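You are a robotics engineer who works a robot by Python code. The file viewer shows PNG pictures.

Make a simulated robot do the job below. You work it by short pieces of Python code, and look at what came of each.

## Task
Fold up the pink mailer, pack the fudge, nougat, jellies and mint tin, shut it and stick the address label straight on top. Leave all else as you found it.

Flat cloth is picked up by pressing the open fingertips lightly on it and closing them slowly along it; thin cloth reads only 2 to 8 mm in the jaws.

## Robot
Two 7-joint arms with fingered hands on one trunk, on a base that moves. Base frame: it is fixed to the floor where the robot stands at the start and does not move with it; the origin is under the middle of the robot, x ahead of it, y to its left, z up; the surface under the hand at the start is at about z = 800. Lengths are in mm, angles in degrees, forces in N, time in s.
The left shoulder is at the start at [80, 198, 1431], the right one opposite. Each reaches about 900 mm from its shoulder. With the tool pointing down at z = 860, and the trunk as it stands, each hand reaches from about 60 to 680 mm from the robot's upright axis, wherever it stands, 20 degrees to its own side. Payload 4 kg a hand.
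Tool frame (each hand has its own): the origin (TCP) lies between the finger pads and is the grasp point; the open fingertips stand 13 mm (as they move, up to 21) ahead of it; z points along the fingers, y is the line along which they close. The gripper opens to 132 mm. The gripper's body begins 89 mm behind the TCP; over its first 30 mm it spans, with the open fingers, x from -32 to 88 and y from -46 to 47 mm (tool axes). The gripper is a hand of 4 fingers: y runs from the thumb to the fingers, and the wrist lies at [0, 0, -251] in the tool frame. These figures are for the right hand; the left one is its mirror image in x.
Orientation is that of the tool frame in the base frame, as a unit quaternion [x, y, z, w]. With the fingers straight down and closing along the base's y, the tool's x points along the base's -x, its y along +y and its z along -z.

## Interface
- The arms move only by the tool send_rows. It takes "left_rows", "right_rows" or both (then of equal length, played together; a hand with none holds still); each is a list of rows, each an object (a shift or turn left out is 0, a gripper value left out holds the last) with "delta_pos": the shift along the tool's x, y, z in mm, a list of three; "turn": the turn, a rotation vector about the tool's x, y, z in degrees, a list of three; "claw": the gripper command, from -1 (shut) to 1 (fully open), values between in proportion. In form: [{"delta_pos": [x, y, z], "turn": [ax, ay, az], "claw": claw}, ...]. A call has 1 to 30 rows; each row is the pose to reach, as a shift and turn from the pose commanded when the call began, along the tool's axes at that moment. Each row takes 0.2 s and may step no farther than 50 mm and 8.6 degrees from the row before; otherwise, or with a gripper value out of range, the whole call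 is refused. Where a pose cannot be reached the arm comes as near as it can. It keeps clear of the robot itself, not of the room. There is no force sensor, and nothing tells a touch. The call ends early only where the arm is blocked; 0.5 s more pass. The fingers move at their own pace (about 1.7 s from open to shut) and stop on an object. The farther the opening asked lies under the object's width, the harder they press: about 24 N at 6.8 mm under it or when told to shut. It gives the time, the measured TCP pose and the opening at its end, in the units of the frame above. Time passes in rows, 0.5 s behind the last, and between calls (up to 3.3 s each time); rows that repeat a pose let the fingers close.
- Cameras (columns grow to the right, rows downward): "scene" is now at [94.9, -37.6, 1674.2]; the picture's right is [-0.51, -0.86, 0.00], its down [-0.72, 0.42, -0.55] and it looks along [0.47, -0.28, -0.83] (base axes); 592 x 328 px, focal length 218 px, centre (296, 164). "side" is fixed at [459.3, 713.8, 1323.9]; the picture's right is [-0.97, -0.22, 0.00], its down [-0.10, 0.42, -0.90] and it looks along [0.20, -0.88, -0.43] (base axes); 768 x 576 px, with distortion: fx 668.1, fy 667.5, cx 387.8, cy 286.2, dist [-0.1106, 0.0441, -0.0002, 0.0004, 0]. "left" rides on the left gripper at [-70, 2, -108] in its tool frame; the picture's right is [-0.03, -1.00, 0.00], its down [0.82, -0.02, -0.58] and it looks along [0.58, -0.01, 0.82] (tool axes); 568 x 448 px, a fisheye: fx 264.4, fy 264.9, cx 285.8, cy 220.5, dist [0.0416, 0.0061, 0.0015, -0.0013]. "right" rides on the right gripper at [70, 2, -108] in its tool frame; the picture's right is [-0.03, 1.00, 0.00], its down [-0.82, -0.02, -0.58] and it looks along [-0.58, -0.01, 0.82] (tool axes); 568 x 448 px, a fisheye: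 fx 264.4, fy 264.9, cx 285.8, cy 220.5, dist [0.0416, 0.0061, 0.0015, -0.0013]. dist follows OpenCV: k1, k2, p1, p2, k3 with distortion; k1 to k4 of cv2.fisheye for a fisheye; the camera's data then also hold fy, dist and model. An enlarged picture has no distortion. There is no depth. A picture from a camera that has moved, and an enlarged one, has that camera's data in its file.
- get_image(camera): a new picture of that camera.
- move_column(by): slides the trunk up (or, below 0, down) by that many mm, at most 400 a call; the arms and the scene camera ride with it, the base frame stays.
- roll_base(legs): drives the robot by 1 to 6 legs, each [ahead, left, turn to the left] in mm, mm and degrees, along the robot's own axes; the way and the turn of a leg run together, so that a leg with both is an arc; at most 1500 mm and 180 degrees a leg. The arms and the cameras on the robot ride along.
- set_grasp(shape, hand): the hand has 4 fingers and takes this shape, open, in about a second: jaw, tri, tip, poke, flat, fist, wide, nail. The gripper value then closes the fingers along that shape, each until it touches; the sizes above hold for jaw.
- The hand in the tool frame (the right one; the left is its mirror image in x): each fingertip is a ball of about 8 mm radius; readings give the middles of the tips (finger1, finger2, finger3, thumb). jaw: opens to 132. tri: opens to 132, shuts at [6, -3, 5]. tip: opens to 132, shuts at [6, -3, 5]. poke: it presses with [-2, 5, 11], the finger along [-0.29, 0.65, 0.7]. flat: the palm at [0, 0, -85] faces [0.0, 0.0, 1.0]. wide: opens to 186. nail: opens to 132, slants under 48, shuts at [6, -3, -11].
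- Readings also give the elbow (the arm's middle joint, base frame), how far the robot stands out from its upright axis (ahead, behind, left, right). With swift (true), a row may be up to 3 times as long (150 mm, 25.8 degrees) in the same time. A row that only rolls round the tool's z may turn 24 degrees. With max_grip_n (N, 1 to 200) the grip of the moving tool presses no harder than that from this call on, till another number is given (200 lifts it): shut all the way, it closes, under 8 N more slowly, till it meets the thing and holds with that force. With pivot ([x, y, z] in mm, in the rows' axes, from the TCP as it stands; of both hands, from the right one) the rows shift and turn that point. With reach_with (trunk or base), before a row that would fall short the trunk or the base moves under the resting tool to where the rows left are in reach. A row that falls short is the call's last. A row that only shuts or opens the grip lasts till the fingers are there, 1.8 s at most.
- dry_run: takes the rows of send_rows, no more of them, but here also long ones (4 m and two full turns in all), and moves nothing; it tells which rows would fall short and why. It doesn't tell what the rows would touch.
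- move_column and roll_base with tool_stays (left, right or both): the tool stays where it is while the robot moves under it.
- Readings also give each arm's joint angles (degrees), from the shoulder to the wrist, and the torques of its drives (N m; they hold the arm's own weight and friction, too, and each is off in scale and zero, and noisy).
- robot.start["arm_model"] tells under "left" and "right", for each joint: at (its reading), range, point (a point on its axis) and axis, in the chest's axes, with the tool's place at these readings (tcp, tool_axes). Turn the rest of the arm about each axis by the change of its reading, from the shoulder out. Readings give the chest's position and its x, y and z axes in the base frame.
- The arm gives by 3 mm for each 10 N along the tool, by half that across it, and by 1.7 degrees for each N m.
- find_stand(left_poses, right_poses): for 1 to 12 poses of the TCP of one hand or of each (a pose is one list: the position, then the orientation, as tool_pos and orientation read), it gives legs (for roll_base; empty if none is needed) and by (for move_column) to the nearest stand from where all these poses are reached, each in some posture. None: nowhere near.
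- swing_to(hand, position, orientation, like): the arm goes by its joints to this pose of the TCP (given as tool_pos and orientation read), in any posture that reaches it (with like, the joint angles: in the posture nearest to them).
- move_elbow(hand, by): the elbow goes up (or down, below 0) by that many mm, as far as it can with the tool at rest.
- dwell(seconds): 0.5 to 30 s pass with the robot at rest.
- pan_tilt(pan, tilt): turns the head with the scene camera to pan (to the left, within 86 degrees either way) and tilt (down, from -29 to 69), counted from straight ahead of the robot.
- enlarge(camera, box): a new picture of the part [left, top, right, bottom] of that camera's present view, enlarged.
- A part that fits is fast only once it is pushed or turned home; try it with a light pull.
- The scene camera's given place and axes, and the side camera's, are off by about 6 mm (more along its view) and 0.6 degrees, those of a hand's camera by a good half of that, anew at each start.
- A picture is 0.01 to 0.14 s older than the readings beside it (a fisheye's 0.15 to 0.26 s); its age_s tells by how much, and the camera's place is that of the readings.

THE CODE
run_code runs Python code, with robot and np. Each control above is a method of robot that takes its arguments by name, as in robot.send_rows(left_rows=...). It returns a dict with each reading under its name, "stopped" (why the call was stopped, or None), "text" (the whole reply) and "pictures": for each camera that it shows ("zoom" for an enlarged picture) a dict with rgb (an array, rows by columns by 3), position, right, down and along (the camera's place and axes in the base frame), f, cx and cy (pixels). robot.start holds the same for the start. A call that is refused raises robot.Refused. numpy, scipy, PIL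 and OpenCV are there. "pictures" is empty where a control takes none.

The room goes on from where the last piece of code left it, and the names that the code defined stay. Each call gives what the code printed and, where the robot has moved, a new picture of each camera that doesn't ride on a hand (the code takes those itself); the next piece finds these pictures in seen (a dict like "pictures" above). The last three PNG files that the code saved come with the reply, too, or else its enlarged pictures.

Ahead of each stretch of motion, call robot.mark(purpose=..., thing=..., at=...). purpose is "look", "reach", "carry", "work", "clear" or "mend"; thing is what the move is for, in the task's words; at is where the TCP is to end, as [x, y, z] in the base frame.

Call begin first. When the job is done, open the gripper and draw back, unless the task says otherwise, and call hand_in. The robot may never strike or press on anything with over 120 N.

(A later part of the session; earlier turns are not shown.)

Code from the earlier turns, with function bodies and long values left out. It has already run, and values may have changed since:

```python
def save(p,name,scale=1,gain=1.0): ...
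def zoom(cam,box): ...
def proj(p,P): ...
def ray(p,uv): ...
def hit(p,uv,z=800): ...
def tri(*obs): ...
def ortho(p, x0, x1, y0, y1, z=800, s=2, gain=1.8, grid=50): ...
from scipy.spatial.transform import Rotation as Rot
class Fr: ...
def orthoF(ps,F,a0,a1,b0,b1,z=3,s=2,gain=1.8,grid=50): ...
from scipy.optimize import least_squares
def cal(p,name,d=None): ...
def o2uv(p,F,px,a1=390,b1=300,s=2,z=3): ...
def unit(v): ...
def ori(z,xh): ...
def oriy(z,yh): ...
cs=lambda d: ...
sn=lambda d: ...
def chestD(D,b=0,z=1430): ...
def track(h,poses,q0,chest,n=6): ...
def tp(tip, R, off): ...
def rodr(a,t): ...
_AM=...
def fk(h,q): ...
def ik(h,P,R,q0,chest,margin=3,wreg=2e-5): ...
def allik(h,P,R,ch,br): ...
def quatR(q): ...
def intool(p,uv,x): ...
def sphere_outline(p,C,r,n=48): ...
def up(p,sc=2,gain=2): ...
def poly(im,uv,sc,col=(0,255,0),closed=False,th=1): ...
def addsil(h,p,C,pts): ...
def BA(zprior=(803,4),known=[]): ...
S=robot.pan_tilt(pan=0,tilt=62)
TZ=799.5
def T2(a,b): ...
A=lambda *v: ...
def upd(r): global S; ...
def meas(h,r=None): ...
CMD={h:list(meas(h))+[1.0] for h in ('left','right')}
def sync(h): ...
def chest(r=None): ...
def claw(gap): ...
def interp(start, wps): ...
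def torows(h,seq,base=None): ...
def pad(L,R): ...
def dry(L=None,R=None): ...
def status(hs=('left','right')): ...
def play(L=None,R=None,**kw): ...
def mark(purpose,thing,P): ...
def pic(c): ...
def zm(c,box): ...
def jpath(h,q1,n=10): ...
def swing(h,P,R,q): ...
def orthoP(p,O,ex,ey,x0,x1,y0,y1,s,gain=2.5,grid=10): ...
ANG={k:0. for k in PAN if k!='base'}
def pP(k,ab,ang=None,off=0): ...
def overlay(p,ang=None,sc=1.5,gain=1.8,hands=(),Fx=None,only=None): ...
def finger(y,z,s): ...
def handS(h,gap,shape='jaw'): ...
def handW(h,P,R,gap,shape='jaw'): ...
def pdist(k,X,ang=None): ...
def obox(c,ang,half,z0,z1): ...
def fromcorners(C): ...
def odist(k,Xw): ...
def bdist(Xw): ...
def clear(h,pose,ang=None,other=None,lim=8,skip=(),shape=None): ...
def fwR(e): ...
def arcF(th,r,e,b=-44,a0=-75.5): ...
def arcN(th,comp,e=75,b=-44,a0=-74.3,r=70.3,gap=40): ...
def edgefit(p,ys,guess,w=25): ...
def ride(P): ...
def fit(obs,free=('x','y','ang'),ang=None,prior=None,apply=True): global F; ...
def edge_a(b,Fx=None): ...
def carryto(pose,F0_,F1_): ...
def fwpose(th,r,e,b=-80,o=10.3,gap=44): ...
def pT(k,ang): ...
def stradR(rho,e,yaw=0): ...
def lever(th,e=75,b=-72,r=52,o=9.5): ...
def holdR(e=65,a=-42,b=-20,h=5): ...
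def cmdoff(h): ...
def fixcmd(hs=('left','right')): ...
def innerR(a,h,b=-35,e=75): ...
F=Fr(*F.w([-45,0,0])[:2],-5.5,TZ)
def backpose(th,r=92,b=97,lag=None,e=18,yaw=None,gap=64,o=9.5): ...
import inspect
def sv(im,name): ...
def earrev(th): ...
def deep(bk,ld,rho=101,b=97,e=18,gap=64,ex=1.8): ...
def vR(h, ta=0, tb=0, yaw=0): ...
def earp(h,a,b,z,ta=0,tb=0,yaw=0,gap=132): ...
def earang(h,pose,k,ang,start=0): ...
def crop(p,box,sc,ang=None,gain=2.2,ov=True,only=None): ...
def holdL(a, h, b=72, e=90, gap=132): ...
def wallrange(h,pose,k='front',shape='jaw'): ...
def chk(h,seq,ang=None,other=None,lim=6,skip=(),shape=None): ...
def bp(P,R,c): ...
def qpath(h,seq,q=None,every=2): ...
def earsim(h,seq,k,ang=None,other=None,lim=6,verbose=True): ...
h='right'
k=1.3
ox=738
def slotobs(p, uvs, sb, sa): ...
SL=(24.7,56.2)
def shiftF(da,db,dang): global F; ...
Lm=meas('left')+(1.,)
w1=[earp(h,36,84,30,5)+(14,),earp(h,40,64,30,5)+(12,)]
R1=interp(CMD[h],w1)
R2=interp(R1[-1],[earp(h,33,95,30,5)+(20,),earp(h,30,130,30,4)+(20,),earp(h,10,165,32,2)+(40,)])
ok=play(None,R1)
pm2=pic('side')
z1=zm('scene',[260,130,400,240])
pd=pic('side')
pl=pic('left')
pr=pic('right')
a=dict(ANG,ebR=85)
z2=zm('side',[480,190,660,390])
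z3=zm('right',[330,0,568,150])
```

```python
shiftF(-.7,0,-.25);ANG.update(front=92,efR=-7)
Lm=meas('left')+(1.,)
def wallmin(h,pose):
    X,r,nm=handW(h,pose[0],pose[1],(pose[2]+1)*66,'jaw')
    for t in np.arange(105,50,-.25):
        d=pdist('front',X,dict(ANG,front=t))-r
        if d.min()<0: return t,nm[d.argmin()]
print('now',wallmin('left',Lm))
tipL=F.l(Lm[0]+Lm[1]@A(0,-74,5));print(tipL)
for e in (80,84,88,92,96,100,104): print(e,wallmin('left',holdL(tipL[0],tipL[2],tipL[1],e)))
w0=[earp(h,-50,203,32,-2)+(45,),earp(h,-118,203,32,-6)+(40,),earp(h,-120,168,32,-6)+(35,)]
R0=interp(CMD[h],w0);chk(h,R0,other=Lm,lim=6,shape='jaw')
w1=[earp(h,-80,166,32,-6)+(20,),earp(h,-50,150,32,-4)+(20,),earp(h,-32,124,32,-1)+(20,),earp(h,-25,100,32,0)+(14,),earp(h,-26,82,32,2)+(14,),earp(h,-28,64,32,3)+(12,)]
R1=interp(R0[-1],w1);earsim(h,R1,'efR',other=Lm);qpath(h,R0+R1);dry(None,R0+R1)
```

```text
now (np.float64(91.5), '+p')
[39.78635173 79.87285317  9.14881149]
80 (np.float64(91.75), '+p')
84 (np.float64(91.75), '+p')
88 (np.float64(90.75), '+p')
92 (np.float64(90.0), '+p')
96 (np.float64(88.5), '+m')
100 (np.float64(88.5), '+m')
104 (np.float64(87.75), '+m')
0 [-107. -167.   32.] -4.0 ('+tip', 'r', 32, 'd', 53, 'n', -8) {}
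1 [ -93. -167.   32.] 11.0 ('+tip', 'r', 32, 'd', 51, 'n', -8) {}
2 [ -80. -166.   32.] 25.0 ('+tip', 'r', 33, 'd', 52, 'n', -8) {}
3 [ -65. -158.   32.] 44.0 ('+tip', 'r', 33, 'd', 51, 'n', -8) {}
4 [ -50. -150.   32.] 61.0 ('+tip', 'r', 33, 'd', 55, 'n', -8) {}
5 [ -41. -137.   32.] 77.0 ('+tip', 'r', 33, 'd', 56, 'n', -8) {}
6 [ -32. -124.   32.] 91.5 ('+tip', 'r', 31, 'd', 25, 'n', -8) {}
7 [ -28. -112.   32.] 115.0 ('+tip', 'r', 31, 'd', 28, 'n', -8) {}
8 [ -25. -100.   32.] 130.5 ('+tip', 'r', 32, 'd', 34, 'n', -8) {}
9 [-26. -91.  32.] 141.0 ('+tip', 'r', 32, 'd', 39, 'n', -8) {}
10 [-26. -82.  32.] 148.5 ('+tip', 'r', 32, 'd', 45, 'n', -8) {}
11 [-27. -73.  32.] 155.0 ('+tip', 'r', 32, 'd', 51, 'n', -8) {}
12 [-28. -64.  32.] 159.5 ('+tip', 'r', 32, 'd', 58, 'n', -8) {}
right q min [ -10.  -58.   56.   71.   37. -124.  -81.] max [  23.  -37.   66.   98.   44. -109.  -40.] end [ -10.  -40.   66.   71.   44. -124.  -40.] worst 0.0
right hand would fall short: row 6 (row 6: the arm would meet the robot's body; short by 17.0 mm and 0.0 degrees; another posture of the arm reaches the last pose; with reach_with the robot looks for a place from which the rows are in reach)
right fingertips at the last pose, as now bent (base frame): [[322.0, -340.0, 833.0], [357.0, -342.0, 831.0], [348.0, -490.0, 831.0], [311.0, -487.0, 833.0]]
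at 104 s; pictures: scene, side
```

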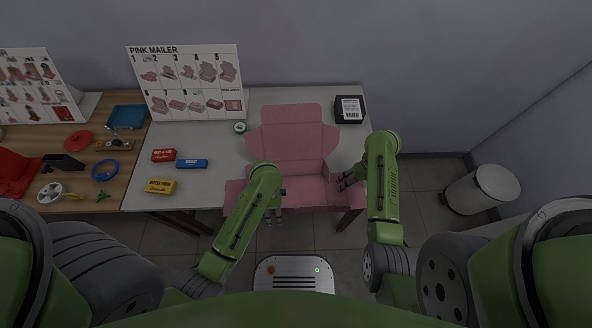

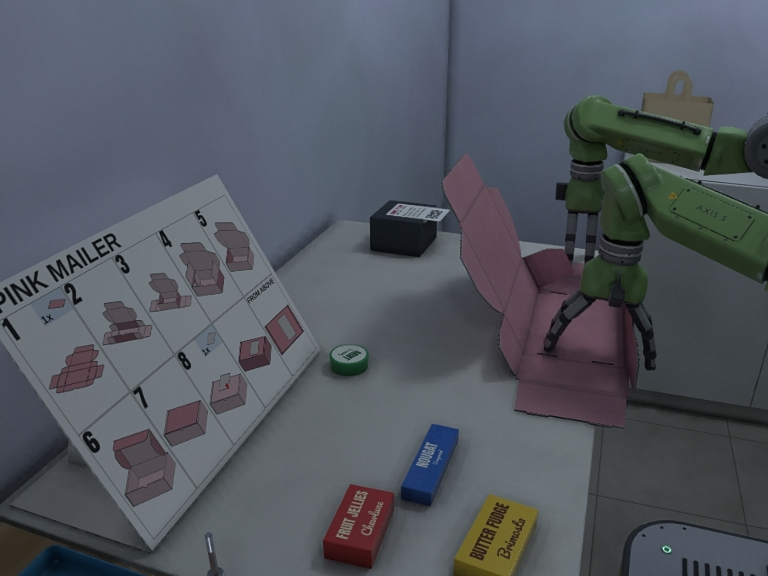

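```python
def dr(L=None,R=None):
    L,R=pad(L,R);kw={}
    for hh,s in (('left',L),('right',R)):
        if s:
            idx=np.unique(np.round(np.linspace(0,len(s)-1,min(30,len(s)))).astype(int));kw[hh+'_rows']=torows(hh,[s[i] for i in idx])
    t=robot.dry_run(**kw)['text'];return ' | '.join(l for l in t.split('\n') if 'fingertips' not in l)[:330]
for ta,aa,zz in ((0,-117,32),(5,-119,36),(8,-120,38),(12,-121,42)):
    w0=[earp(h,-50,203,zz,ta/2)+(45,),earp(h,aa,203,zz,ta)+(40,),earp(h,aa-2,168,zz,ta)+(35,)]
    R0=interp(CMD[h],w0);print(ta,dr(None,R0));chk(h,R0,other=Lm,lim=5,shape='jaw')
print(S['right_elbow'] if 'right_elbow' in S else [k for k in S])
for tb in (20,28,35):
    R0=interp(CMD[h],[earp(h,-50,230,40,0,10)+(45,),earp(h,-80,285,30,0,tb)+(45,),earp(h,-80,280,-10,0,tb)+(45,),earp(h,-80,250,-10,0,tb)+(45,)])
    print(tb,dr(None,R0));qpath(h,R0)
```

```text
0 every row is in reach
5 every row is in reach
8 every row is in reach
12 every row is in reach
[81.8, -438.1, 1083.9]
20 every row is in reach
right q min [  18.  -34.   50.   56.   48. -130.  -94.] max [  45.  -21.   63.   68.   58. -124.  -68.] end [  41.  -26.   52.   59.   57. -124.  -91.] worst 0.0
28 every row is in reach
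right q min [  18.  -34.   49.   48.   48. -137.  -92.] max [  48.  -18.   63.   68.   69. -124.  -68.] end [  44.  -19.   49.   51.   64. -127.  -92.] worst 0.0
35 every row is in reach
right q min [  18.  -34.   42.   40.   48. -137.  -96.] max [  49.   -6.   63.   68.   71. -124.  -68.] end [  47.  -13.   45.   44.   69. -130.  -93.] worst 0.0
at 104 s; pictures: scene, side
```

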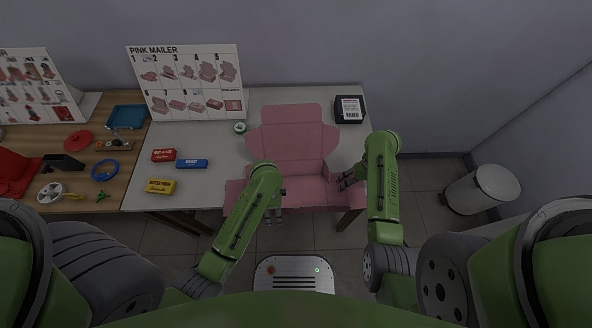

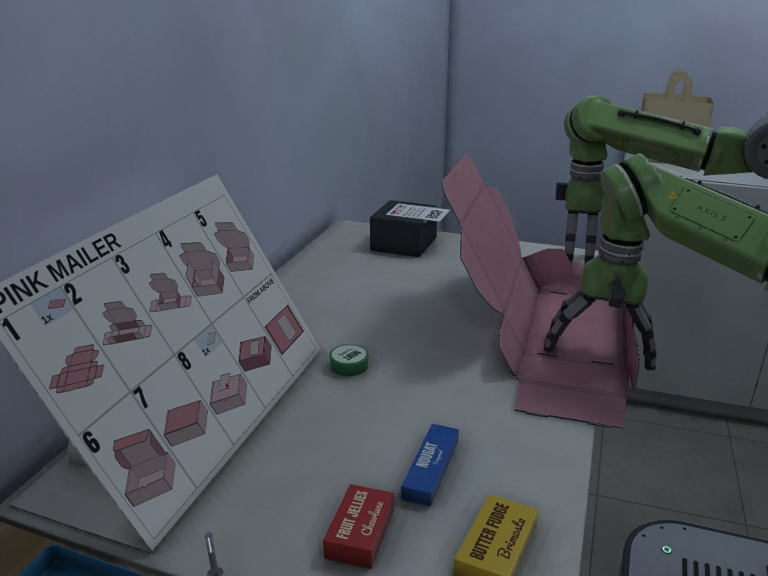

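```python
w0=[earp(h,-50,203,34,2)+(45,),earp(h,-118,203,34,3)+(40,),earp(h,-120,168,34,3)+(36,)]
R0=interp(CMD[h],w0)
w1=[earp(h,-80,166,33,1)+(20,),earp(h,-50,150,32,0)+(20,),earp(h,-32,124,32,0)+(20,),earp(h,-25,100,32,0)+(14,),earp(h,-26,82,32,2)+(18,),earp(h,-28,64,32,3)+(10,)]
R1=interp(R0[-1],w1)
R2=interp(R1[-1],[earp(h,-25,95,32,2)+(20,),earp(h,-30,135,33,0,3)+(22,),earp(h,-42,190,38,0,10)+(45,)])
print(dr(None,R0+R1+R2))
mark('work','front right ear of the pink mailer',R1[-1][0])
ok=play(None,R0+R1+R2)
pics=[];import time
for i in range(3):
    r=robot.get_image(camera='scene');pics.append(cal(r['pictures']['scene'],'scene'));print(r.get('clock'),r['text'][:80])
status()
z1=zm('scene',[260,130,400,240]);pd=pic('side');pl=pic('left');pr=pic('right')
a=dict(ANG,efR=90)
sv(overlay(z1,a,sc=1.6),'o1.png');sv(np.hstack([crop(p,[295,165,355,220],8,a,ov=False,gain=1.8) for p in pics]),'o2.png');sv(overlay(pr,a,sc=1.8),'o3.png')
```

```text
every row is in reach
NOTE ["right joints allow a turn about the tool's z of: [10.0, -110.0]", 'stopped in row 5 (right hand): the arm was blocked; the commanded pose is now the measured one']
STOPPED stopped in row 5 (right hand): the arm was blocked; the commanded pose is now the measured one
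None taken
None taken
None taken
left tcp [-32.9  79.7  12.2] err [ 5.6 -0.8  7.2] rot err [ 0.1 -2.9  0.4] gap 130.9 q [-26.6, -29.1, 36.8, 92.9, 40.2, -121.5, -108.4]
    tips [[-106.7, 97.8, 3.6], [-107.2, 61.5, 3.5], [41.3, 61.3, 10.8], [40.1, 97.7, 11.4]] 
    tool [[-18.0, 74.1, 4.9], [18.3, 74.6, 4.9], [18.4, -74.1, 5.1], [-18.0, -72.9, 4.5]] tq [0.47, 4.17, 11.32, 4.78, 0.13, -0.05, -0.07]
right tcp [ -57.4 -275.1   39.8] err [-15.4 -11.3   9.7] rot err [-9.8  1.5  0.9] gap 131.3 q [17.7, -41.1, 60.1, 80.5, 44.0, -126.0, -67.6]
    tips [[-77.1, -201.5, 35.2], [-40.6, -200.1, 34.8], [-38.8, -349.4, 34.1], [-75.8, -348.6, 34.8]] 
    tool [[18.6, 73.8, 5.4], [-17.9, 74.8, 4.7], [-17.8, -74.6, 5.0], [19.1, -73.3, 5.3]] tq [0.56, 3.3, 7.43, 4.55, 0.13, -0.05, -0.07]
clock 107.2 chest [-8.8, -223.6, 1350.8]
at 107 s; pictures: scene, side, o1.png, o2.png, o3.png
```

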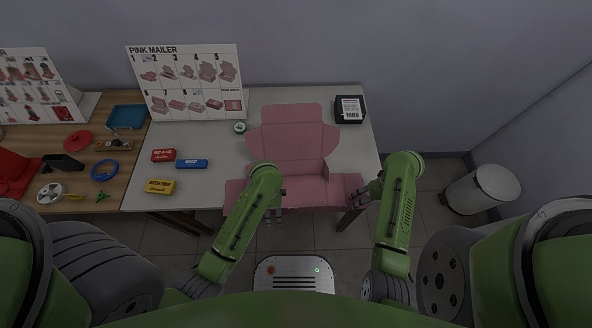

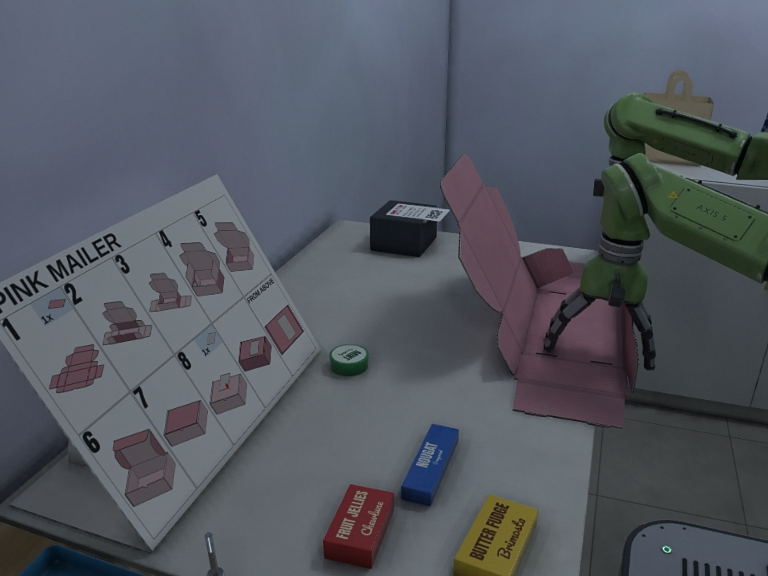

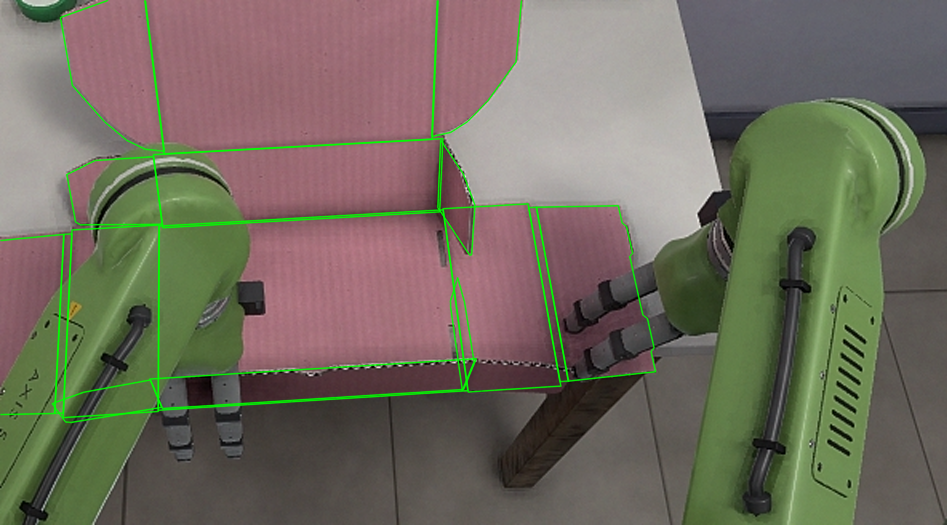

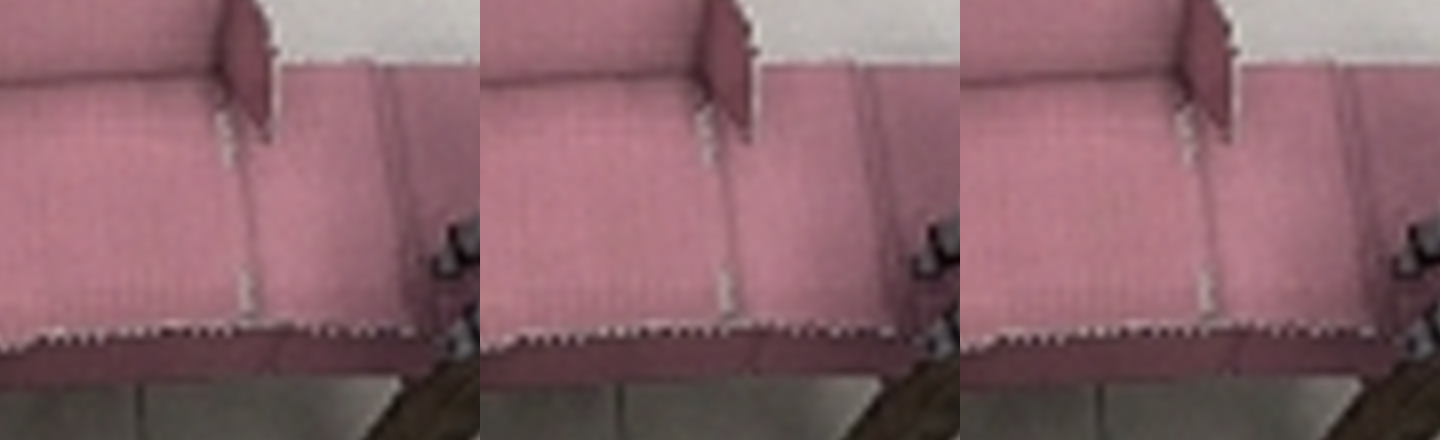

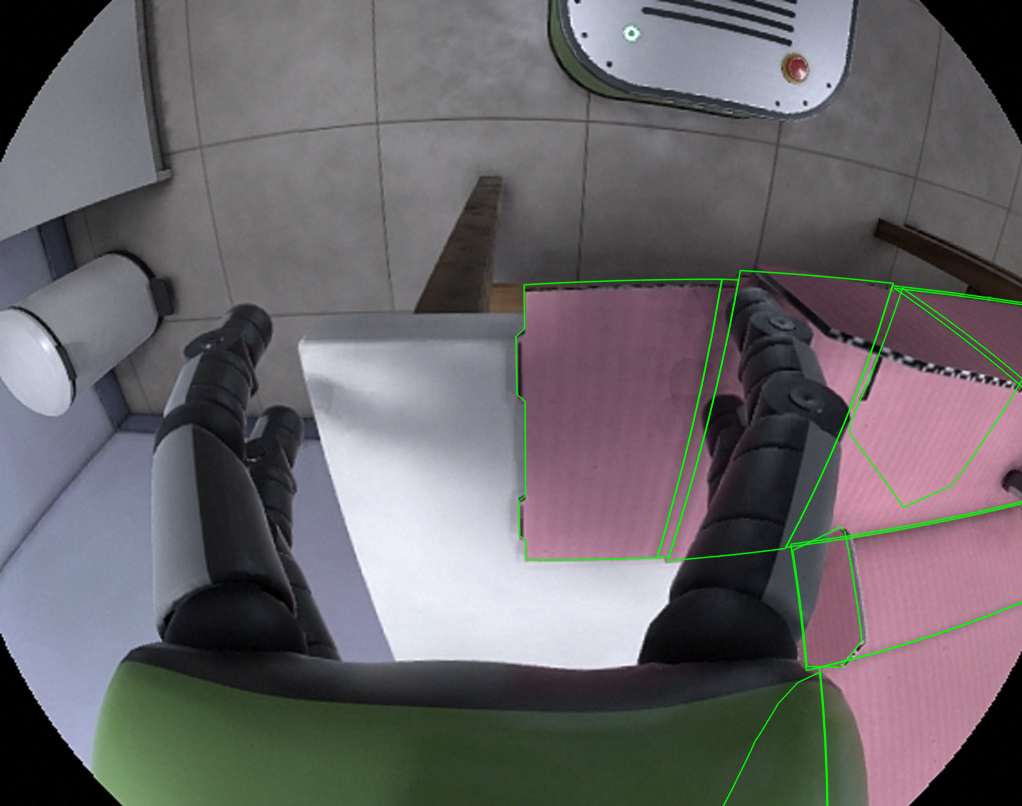

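```python
print(S['text'])
sync('right');sync('left')
save(pic('scene'),'o1.png',2.4,1.8)
q=np.array(S['right_joint angles'])
for aa in (-80,-100,-110,-118,-130):
    R0=interp(CMD[h],[earp(h,aa,203,34,3)+(30,)]);qq=ik(h,R0[-1][0],R0[-1][1],q,chest())[0]
    p_,Rc,pts,axs=fk(h,qq);cp,cR=chest()
    print(aa,dr(None,R0),qq.round(),'elbow in chest',pts[3].round())
p_,Rc,pts,axs=fk(h,q);print(pts.round())
```

```text
clock: 107.2
left_tool_pos: [344.4, -197.5, 811.7]
left_orientation: [-0.682, 0.731, -0.018, 0.018]
left_finger_gap: 130.9
left_shape: jaw
left_fingertips: [[-18.0, 74.1, 4.9], [18.3, 74.6, 4.9], [18.4, -74.1, 5.1], [-18.0, -72.9, 4.5]]
left_joint angles: [-26.6, -29.1, 36.8, 92.9, 40.2, -121.5, -108.4]
left_joint torques: [0.47, 4.17, 11.32, 4.78, 0.13, -0.05, -0.07]
left_elbow: [75.3, -24.0, 1039.5]
right_tool_pos: [295.6, -549.8, 839.3]
right_orientation: [0.028, 1.0, 0.002, -0.014]
right_finger_gap: 131.3
right_shape: nail
right_fingertips: [[18.6, 73.8, 5.4], [-17.9, 74.8, 4.7], [-17.8, -74.6, 5.0], [19.1, -73.3, 5.3]]
right_joint angles: [17.7, -41.1, 60.1, 80.5, 44.0, -126.0, -67.6]
right_joint torques: [0.56, 3.3, 7.43, 4.55, 0.13, -0.05, -0.07]
right_elbow: [27.2, -418.7, 1077.2]
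right joints allow a turn about the tool's z of: [10.0, -110.0]
trunk travel left (down, up): [-761.0, 79.0]
robot x, y, heading: [-10.7, -221.3, -7.5]
stands out: [431.0, 275.0, 309.0, 368.0]
chest position: [-8.8, -223.6, 1350.8]
chest axes: [[0.9914, -0.1307, -0.0003], [0.1307, 0.9914, 0.0003], [0.0002, -0.0004, 1.0]]
head pan, tilt: [0.1, 61.9]
stopped in row 5 (right hand): the arm was blocked; the commanded pose is now the measured one
-80 every row is in reach [  19.  -44.   60.   83.   44. -127.  -68.] elbow in chest [  45. -186. -272.]
-100 every row is in reach [  21.  -48.   60.   86.   43. -126.  -70.] elbow in chest [  28. -178. -270.]
-110 every row is in reach [  22.  -49.   59.   88.   43. -126.  -71.] elbow in chest [  20. -174. -269.]
-118 every row is in reach [  23.  -51.   59.   90.   43. -125.  -72.] elbow in chest [  14. -170. -268.]
-130 every row is in reach [  24.  -52.   58.   92.   42. -125.  -74.] elbow in chest [   5. -164. -266.]
[[  79. -197.  100.]
 [  79. -197.    0.]
 [ -26. -164. -126.]
 [  58. -191. -273.]
 [ 156. -222. -293.]
 [ 351. -284. -258.]
 [ 349. -284. -328.]]
at 107 s; pictures: scene, side, o1.png
```

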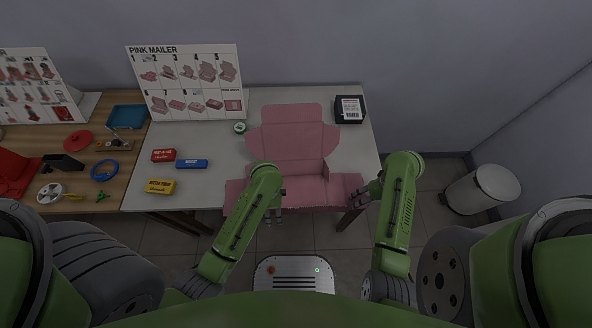

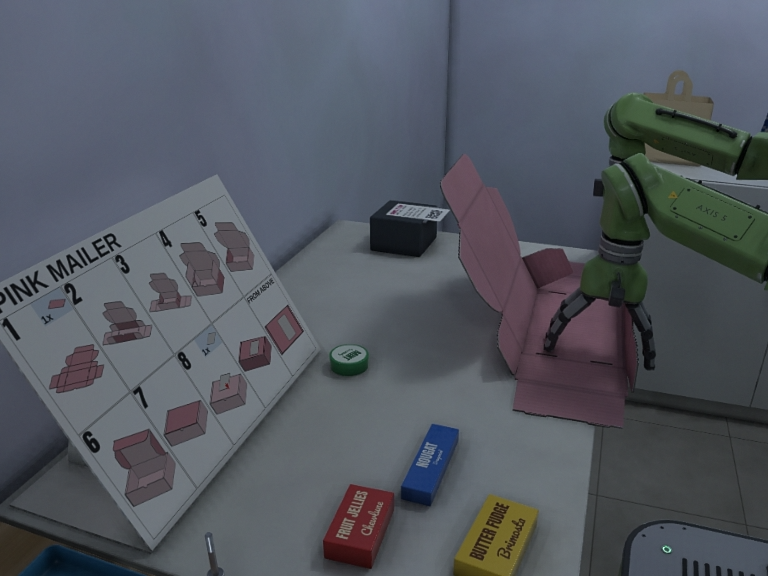

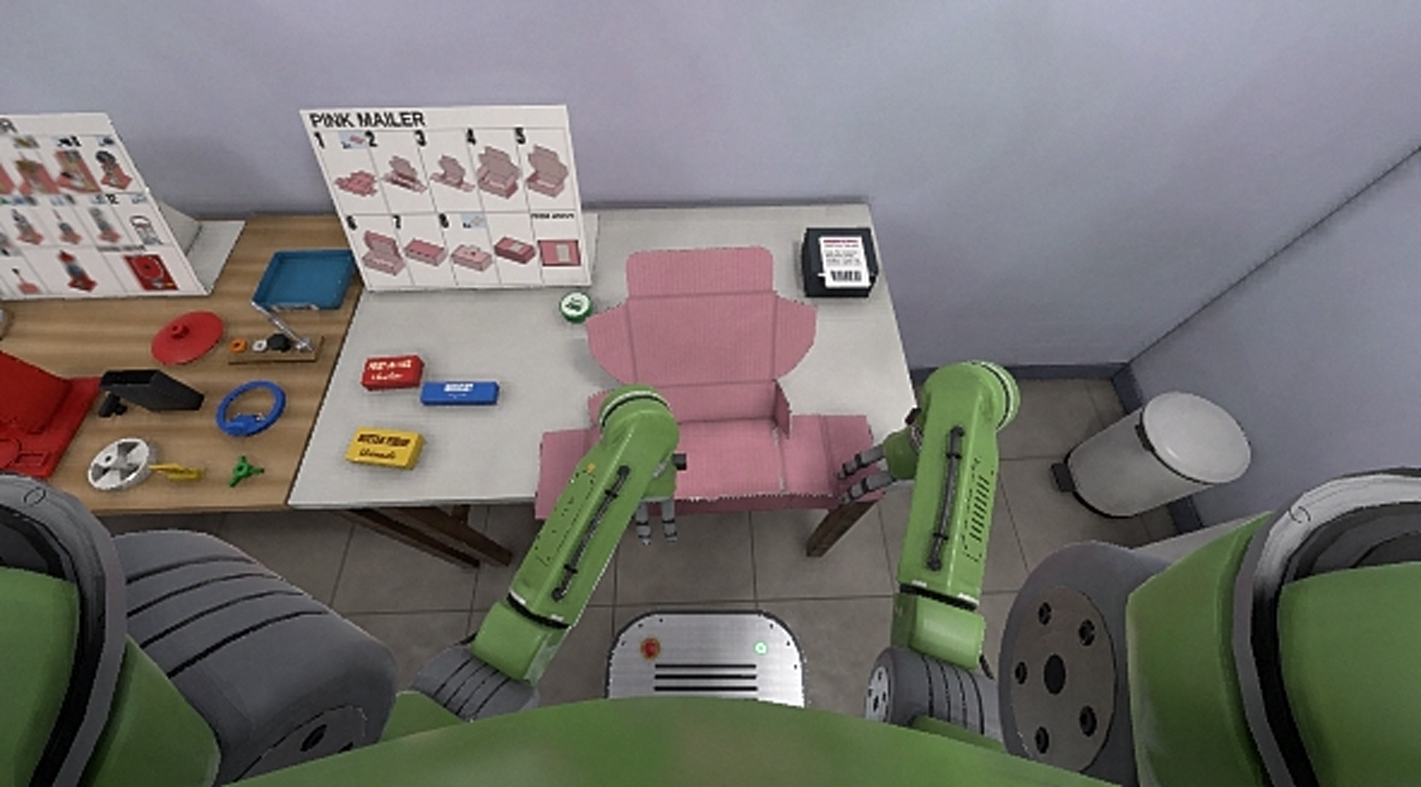

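```python
def manifold(h,pose,q0,j=0,vals=None):
    cp,cR=chest();P=cR.T@(pose[0]-cp);R=cR.T@pose[1];rg=_AM[h][5];out=[]
    for v in vals:
        def f(q):
            p,Rc,pts,axs=fk(h,q);return np.r_[(p-P)/300,Rot.from_matrix(Rc@R.T).as_rotvec(),(q[j]-v)/100]
        s=least_squares(f,np.clip(q0,rg[:,0]+1,rg[:,1]-1),bounds=(rg[:,0],rg[:,1]));pts=fk(h,s.x)[2]
        print(v,s.x.round(),'err',round(np.linalg.norm(s.fun[:3])*300,1),'j3',pts[2].round(),'elbow',pts[3].round())
q=np.array(S['right_joint angles'])
print('now');manifold(h,CMD[h],q,0,[-20,-10,0,10,18,30,40])
print('front');manifold(h,earp(h,-118,203,34,3),q,0,[-10,0,10,20,30,40])
print(_AM['right'][5].T)
```

```text
now
-20 [   3.  -42.   58.   83.   37. -126.  -54.] err 42.7 j3 [ -33. -192. -125.] elbow [  49. -196. -276.]
-10 [   7.  -45.   65.   77.   37. -122.  -60.] err 31.1 j3 [ -39. -183. -119.] elbow [  53. -194. -264.]
0 [  11.  -48.   72.   71.   37. -119.  -65.] err 19.7 j3 [ -44. -174. -112.] elbow [  56. -193. -251.]
10 [  15.  -51.   78.   65.   37. -115.  -71.] err 8.5 j3 [ -47. -164. -106.] elbow [  59. -192. -238.]
18 [  18.   -9.    2.  118.   60. -148.  -52.] err 0.4 j3 [  53. -189. -166.] elbow [  68. -194. -337.]
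30 [  22.   -2.  -11.  125.   63. -149.  -55.] err 13.9 j3 [  72. -195. -168.] elbow [  68. -193. -339.]
40 [  26.   -9.   -0.  120.   64. -148.  -59.] err 25.2 j3 [  57. -186. -166.] elbow [  66. -191. -337.]
front
-10 [   7.  -51.   56.   93.   38. -126.  -57.] err 38.1 j3 [ -51. -182. -105.] elbow [   0. -188. -269.]
0 [  12.  -54.   63.   87.   37. -122.  -64.] err 26.2 j3 [ -55. -170.  -98.] elbow [   6. -182. -258.]
10 [  17.  -58.   70.   81.   37. -119.  -70.] err 14.5 j3 [ -58. -157.  -89.] elbow [  11. -177. -245.]
20 [  21.  -62.   77.   76.   37. -115.  -77.] err 3.0 j3 [ -59. -144.  -80.] elbow [  15. -172. -233.]
30 [  26.  -11.  -11.  132.   61. -149.  -59.] err 8.5 j3 [  50. -183. -165.] elbow [  23. -170. -334.]
40 [  31.  -18.    1.  127.   61. -147.  -64.] err 20.0 j3 [  35. -171. -160.] elbow [  23. -164. -331.]
[[-107.  -66.  -26.    2. -164. -164. -172.]
 [ 107.  124.   95.  147.  164.  164.  172.]]
at 107 s; pictures: none, as the robot has not moved
```

```python
shiftF(1.3,0,-.3);ANG.update(front=92,efR=-7,back=59)
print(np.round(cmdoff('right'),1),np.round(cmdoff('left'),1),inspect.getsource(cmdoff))
Lm=meas('left')+(1.,)
w0=[earp(h,-84,217,35,2,0,-24)+(30,),earp(h,-110,210,35,2,0,-46)+(30,),earp(h,-113,178,34,2,0,-50)+(33,)]
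R0=interp(CMD[h],w0);chk(h,R0,other=Lm,lim=6,shape='jaw')
w1=[earp(h,-80,172,33,1,0,-36)+(18,),earp(h,-50,152,32,0,0,-18)+(20,),earp(h,-32,124,32,0,0,-4)+(20,),earp(h,-25,100,32,0)+(14,),earp(h,-26,82,32,2)+(18,),earp(h,-28,64,32,3)+(10,)]
R1=interp(R0[-1],w1);earsim(h,R1,'efR',other=Lm)
def j3path(h,seq):
    q=np.array(S[h+'_joint angles']);ch=chest();o=[]
    for p in seq:
        q,ep,er=ik(h,p[0],p[1],q,ch);o.append(fk(h,q)[2][2][:2].round().tolist()+[round(q[5])])
    print(o)
j3path(h,R0+R1);print(dr(None,R0+R1))
```

```text
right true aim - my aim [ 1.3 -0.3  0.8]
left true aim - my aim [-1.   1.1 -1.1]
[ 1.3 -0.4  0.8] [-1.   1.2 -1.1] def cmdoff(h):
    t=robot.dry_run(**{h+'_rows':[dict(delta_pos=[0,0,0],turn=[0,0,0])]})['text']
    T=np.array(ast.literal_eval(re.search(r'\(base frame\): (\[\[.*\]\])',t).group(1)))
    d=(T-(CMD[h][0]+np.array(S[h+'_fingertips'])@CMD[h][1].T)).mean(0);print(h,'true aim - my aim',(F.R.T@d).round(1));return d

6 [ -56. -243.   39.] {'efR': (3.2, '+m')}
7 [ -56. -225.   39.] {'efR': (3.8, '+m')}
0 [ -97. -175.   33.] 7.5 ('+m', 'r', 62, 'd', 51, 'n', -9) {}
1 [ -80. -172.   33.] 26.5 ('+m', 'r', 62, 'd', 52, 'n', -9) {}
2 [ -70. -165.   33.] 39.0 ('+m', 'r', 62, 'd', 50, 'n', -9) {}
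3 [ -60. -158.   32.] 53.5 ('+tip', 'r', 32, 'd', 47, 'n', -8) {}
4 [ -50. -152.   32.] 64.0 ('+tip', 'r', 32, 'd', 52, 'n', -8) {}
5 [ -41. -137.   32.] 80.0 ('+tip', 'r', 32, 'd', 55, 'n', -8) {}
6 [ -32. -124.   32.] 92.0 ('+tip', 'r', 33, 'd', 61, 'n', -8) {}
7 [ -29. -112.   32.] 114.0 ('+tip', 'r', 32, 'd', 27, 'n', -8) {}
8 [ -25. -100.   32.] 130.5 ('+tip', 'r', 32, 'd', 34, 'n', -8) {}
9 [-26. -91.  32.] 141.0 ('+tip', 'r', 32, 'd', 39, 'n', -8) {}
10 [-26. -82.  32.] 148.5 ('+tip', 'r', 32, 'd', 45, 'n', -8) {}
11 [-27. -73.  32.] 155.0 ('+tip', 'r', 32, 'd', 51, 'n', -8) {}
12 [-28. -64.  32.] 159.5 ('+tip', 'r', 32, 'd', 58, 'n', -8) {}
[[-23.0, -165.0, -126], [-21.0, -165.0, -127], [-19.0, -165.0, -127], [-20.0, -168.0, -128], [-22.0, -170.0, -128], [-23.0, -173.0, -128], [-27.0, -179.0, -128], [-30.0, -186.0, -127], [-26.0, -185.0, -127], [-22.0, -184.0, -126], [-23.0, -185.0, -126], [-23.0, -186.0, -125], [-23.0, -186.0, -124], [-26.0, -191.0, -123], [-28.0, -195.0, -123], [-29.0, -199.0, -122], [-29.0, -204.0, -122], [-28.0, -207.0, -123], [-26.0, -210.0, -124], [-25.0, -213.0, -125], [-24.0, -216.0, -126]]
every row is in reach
at 107 s; pictures: scene, side
```

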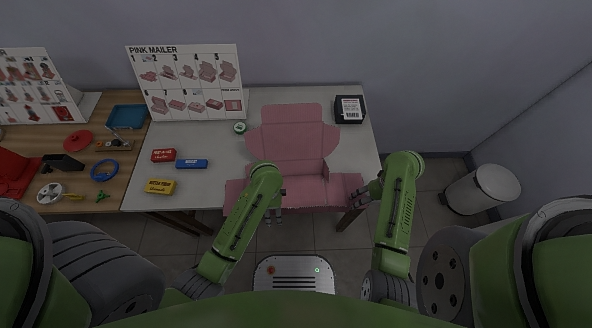

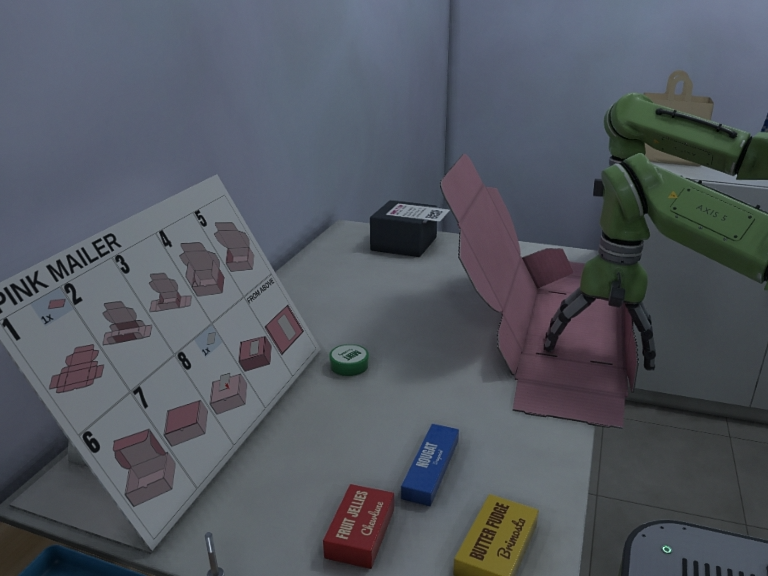

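```python
fixcmd()
w0=[earp(h,-84,218,35,2,0,-24)+(30,),earp(h,-113,210,35,2,0,-46)+(30,),earp(h,-116,178,34,2,0,-50)+(33,)]
R0=interp(CMD[h],w0);R1=interp(R0[-1],w1)
R2=interp(R1[-1],[earp(h,-25,95,32,2)+(20,),earp(h,-30,135,33,0,3)+(22,),earp(h,-38,175,40,2,8)+(45,)])
L=interp(CMD['left'],[holdL(33.5,0,80.5)+(6,2)])
mark('work','front right ear of the pink mailer',R1[-1][0])
ok=play(L,R0+R1+R2)
status()
z1=zm('scene',[260,130,400,240]);pd=pic('side');pl=pic('left');pr=pic('right')
a=dict(ANG,efR=90)
sv(overlay(z1,a,sc=1.6),'o1.png');sv(overlay(pl,a,sc=1.8),'o2.png');sv(overlay(pr,a,sc=1.8),'o3.png')
```

```text
left true aim - my aim [-1.   1.1 -1.1]
right true aim - my aim [ 1.3 -0.3  0.8]
NOTE ["left joints allow a turn about the tool's z of: [60.0, -290.0]", "right joints allow a turn about the tool's z of: [60.0, -120.0]"]
left tcp [-37.5  76.7  11.9] err [ 3.  -3.8  6.9] rot err [-0.3 -1.7 -0.1] gap 131.4 q [-26.0, -29.3, 38.4, 91.5, 42.0, -122.8, -108.3]
    tips [[-112.6, 94.5, 4.6], [-112.0, 58.5, 4.9], [36.6, 58.1, 8.3], [36.5, 94.0, 8.5]] 
    tool [[-17.7, 75.3, 4.9], [18.3, 74.6, 4.9], [18.5, -74.0, 5.9], [-17.4, -73.9, 5.5]] tq [-1.24, -0.77, 2.99, 0.91, 0.81, -0.38, -0.15]
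right tcp [ -39.1 -249.    35.7] err [-0.9  0.   1. ] rot err [0.3 0.  0.2] gap 131.4 q [17.8, -37.7, 62.0, 73.4, 53.2, -128.5, -63.8]
    tips [[-57.8, -175.2, 41.7], [-21.2, -175.0, 40.2], [-21.5, -322.0, 19.4], [-58.4, -320.8, 20.5]] 
    tool [[18.6, 73.8, 5.4], [-18.0, 73.9, 5.6], [-17.8, -74.6, 5.0], [19.1, -73.3, 5.3]] tq [0.06, 4.99, 8.18, 4.62, 0.13, 0.0, 0.07]
clock 113.2 chest [-8.6, -223.0, 1349.4]
at 113 s; pictures: scene, side, o1.png, o2.png, o3.png
```

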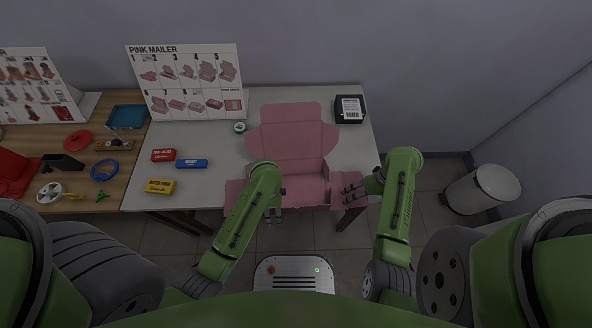

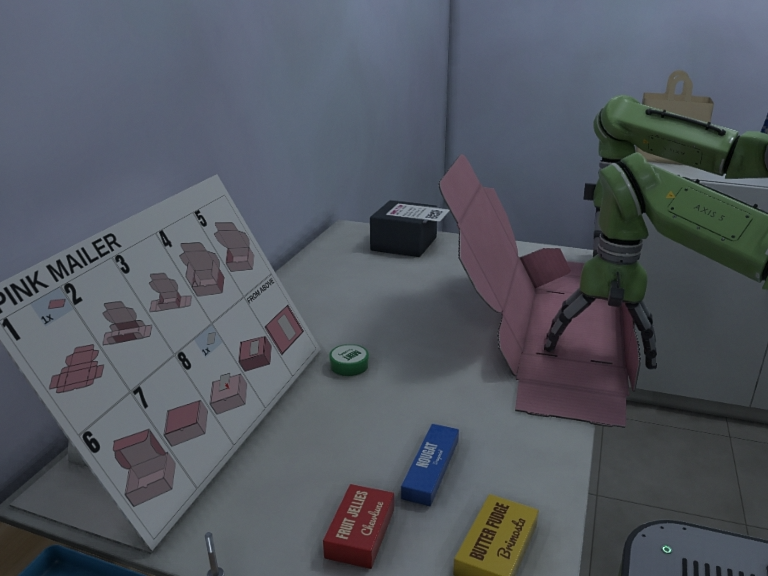

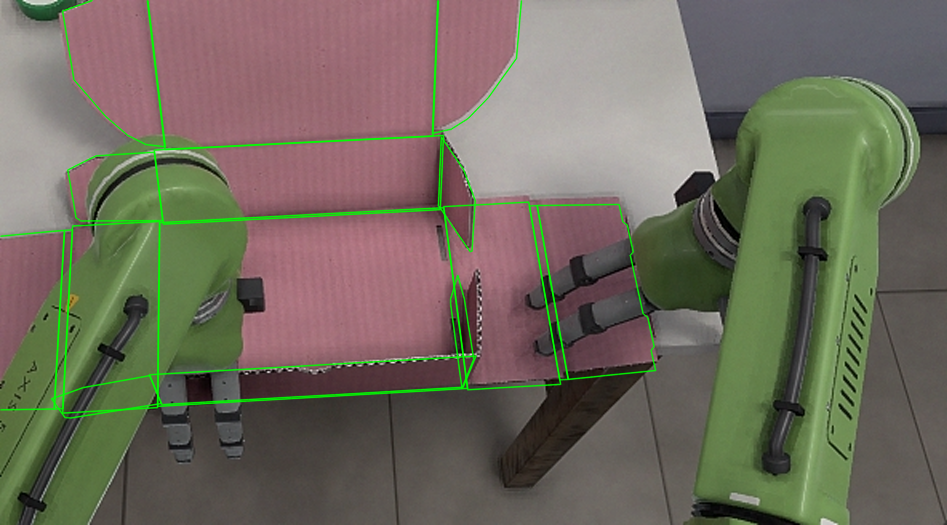

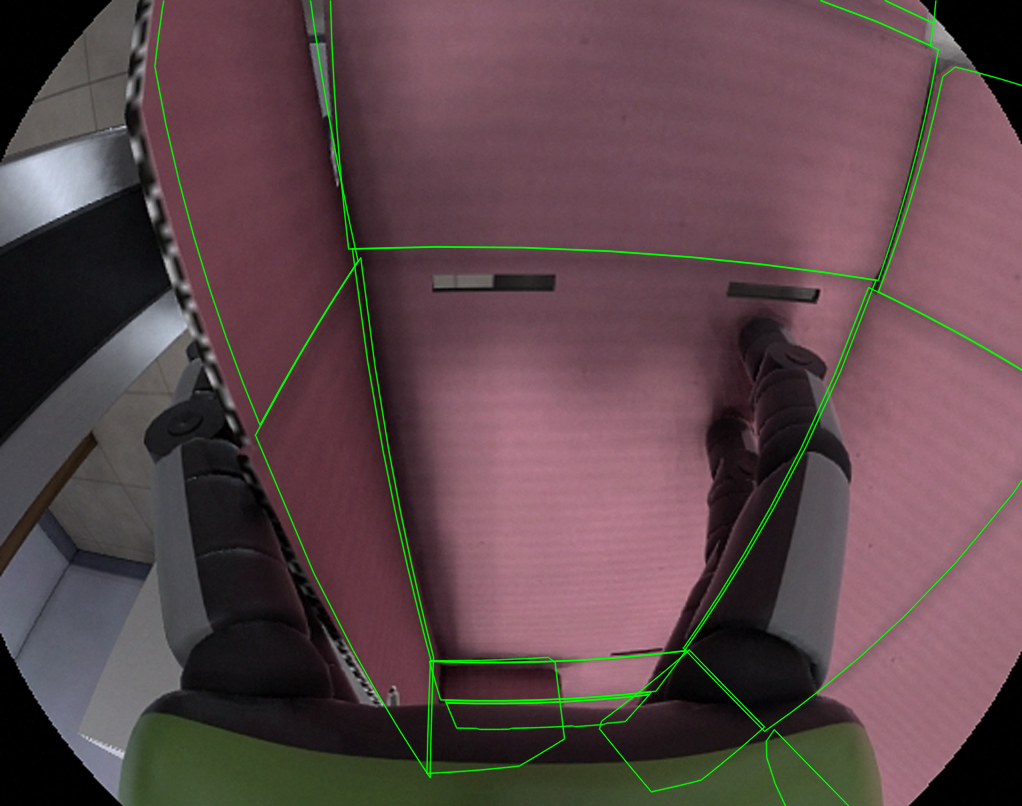

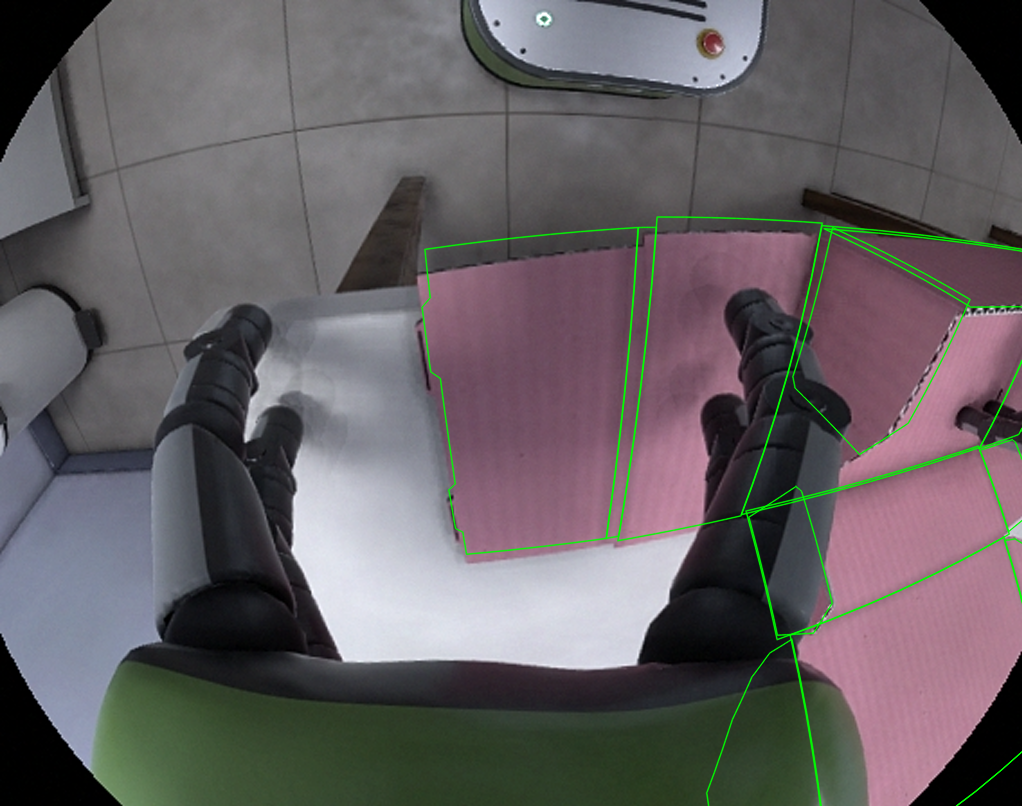

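```python
mark('mend','room for the arms at the pink mailer',CMD['right'][0])
r=upd(robot.roll_base(legs=[[-70,0,0]],tool_stays='both'));print(r['stopped']);print([l for l in r['text'].split('\n') if 'robot x' in l or 'allow' in l or 'elbow' in l])
status();fixcmd();status()
z1=zm('scene',[230,110,400,220]);pd=pic('side');pl=pic('left');pr=pic('right')
ANG.update(efR=74,front=89)
sv(overlay(z1,sc=1.6),'o1.png');sv(overlay(pl,sc=1.8),'o2.png');sv(overlay(pr,sc=1.8),'o3.png')
```

```text
None
['left_elbow: [63.9, -50.8, 1043.1]', 'right_elbow: [38.7, -442.5, 1080.2]', 'robot x, y, heading: [-77.4, -211.1, -7.5]']
left tcp [-37.6  76.5  12. ] err [ 2.9 -4.   7. ] rot err [-0.2 -1.7 -0.1] gap 131.4 q [-21.0, -16.4, 36.7, 80.2, 42.1, -122.8, -113.3]
    tips [[-111.6, 94.7, 4.7], [-112.1, 58.3, 4.9], [36.7, 58.2, 8.3], [36.2, 95.4, 8.6]] 
    tool [[-18.1, 74.2, 5.0], [18.3, 74.6, 4.9], [18.2, -74.2, 6.0], [-19.0, -73.7, 5.5]] tq [-0.73, 1.58, 4.29, 1.28, 0.59, -0.22, -0.11]
right tcp [ -39.3 -247.8   34.8] err [-1.1  1.2  0.1] rot err [-0.  -0.1  0. ] gap 131.4 q [14.4, -22.0, 58.9, 60.3, 52.2, -126.8, -61.5]
    tips [[-57.7, -173.9, 40.3], [-21.1, -173.8, 38.9], [-22.0, -321.0, 18.9], [-58.9, -319.6, 20.0]] 
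    tool [[18.6, 73.8, 5.4], [-18.0, 73.9, 5.6], [-17.8, -74.6, 5.0], [19.1, -73.3, 5.3]] tq [0.45, 9.4, 8.82, 4.38, 0.28, -0.01, 0.0]
clock 115.5 chest [-78.1, -214.1, 1348.2]
left true aim - my aim [ 3.4 -1.   7.8]
right true aim - my aim [-1.1  0.8  0.9]
left tcp [-37.6  76.5  12. ] err [-0.5 -2.9 -0.9] rot err [-0.2 -1.7 -0.1] gap 131.4 q [-21.0, -16.4, 36.7, 80.2, 42.1, -122.8, -113.3]
    tips [[-111.6, 94.7, 4.7], [-112.1, 58.3, 4.9], [36.7, 58.2, 8.3], [36.2, 95.4, 8.6]] 
    tool [[-18.1, 74.2, 5.0], [18.3, 74.6, 4.9], [18.2, -74.2, 6.0], [-19.0, -73.7, 5.5]] tq [-0.73, 1.58, 4.29, 1.28, 0.59, -0.22, -0.11]
right tcp [ -39.3 -247.8   34.8] err [-0.   0.4 -0.7] rot err [-0.  -0.1  0. ] gap 131.4 q [14.4, -22.0, 58.9, 60.3, 52.2, -126.8, -61.5]
    tips [[-57.7, -173.9, 40.3], [-21.1, -173.8, 38.9], [-22.0, -321.0, 18.9], [-58.9, -319.6, 20.0]] 
    tool [[18.6, 73.8, 5.4], [-18.0, 73.9, 5.6], [-17.8, -74.6, 5.0], [19.1, -73.3, 5.3]] tq [0.45, 9.4, 8.82, 4.38, 0.28, -0.01, 0.0]
clock 115.5 chest [-78.1, -214.1, 1348.2]
at 116 s; pictures: scene, side, o1.png, o2.png, o3.png
```

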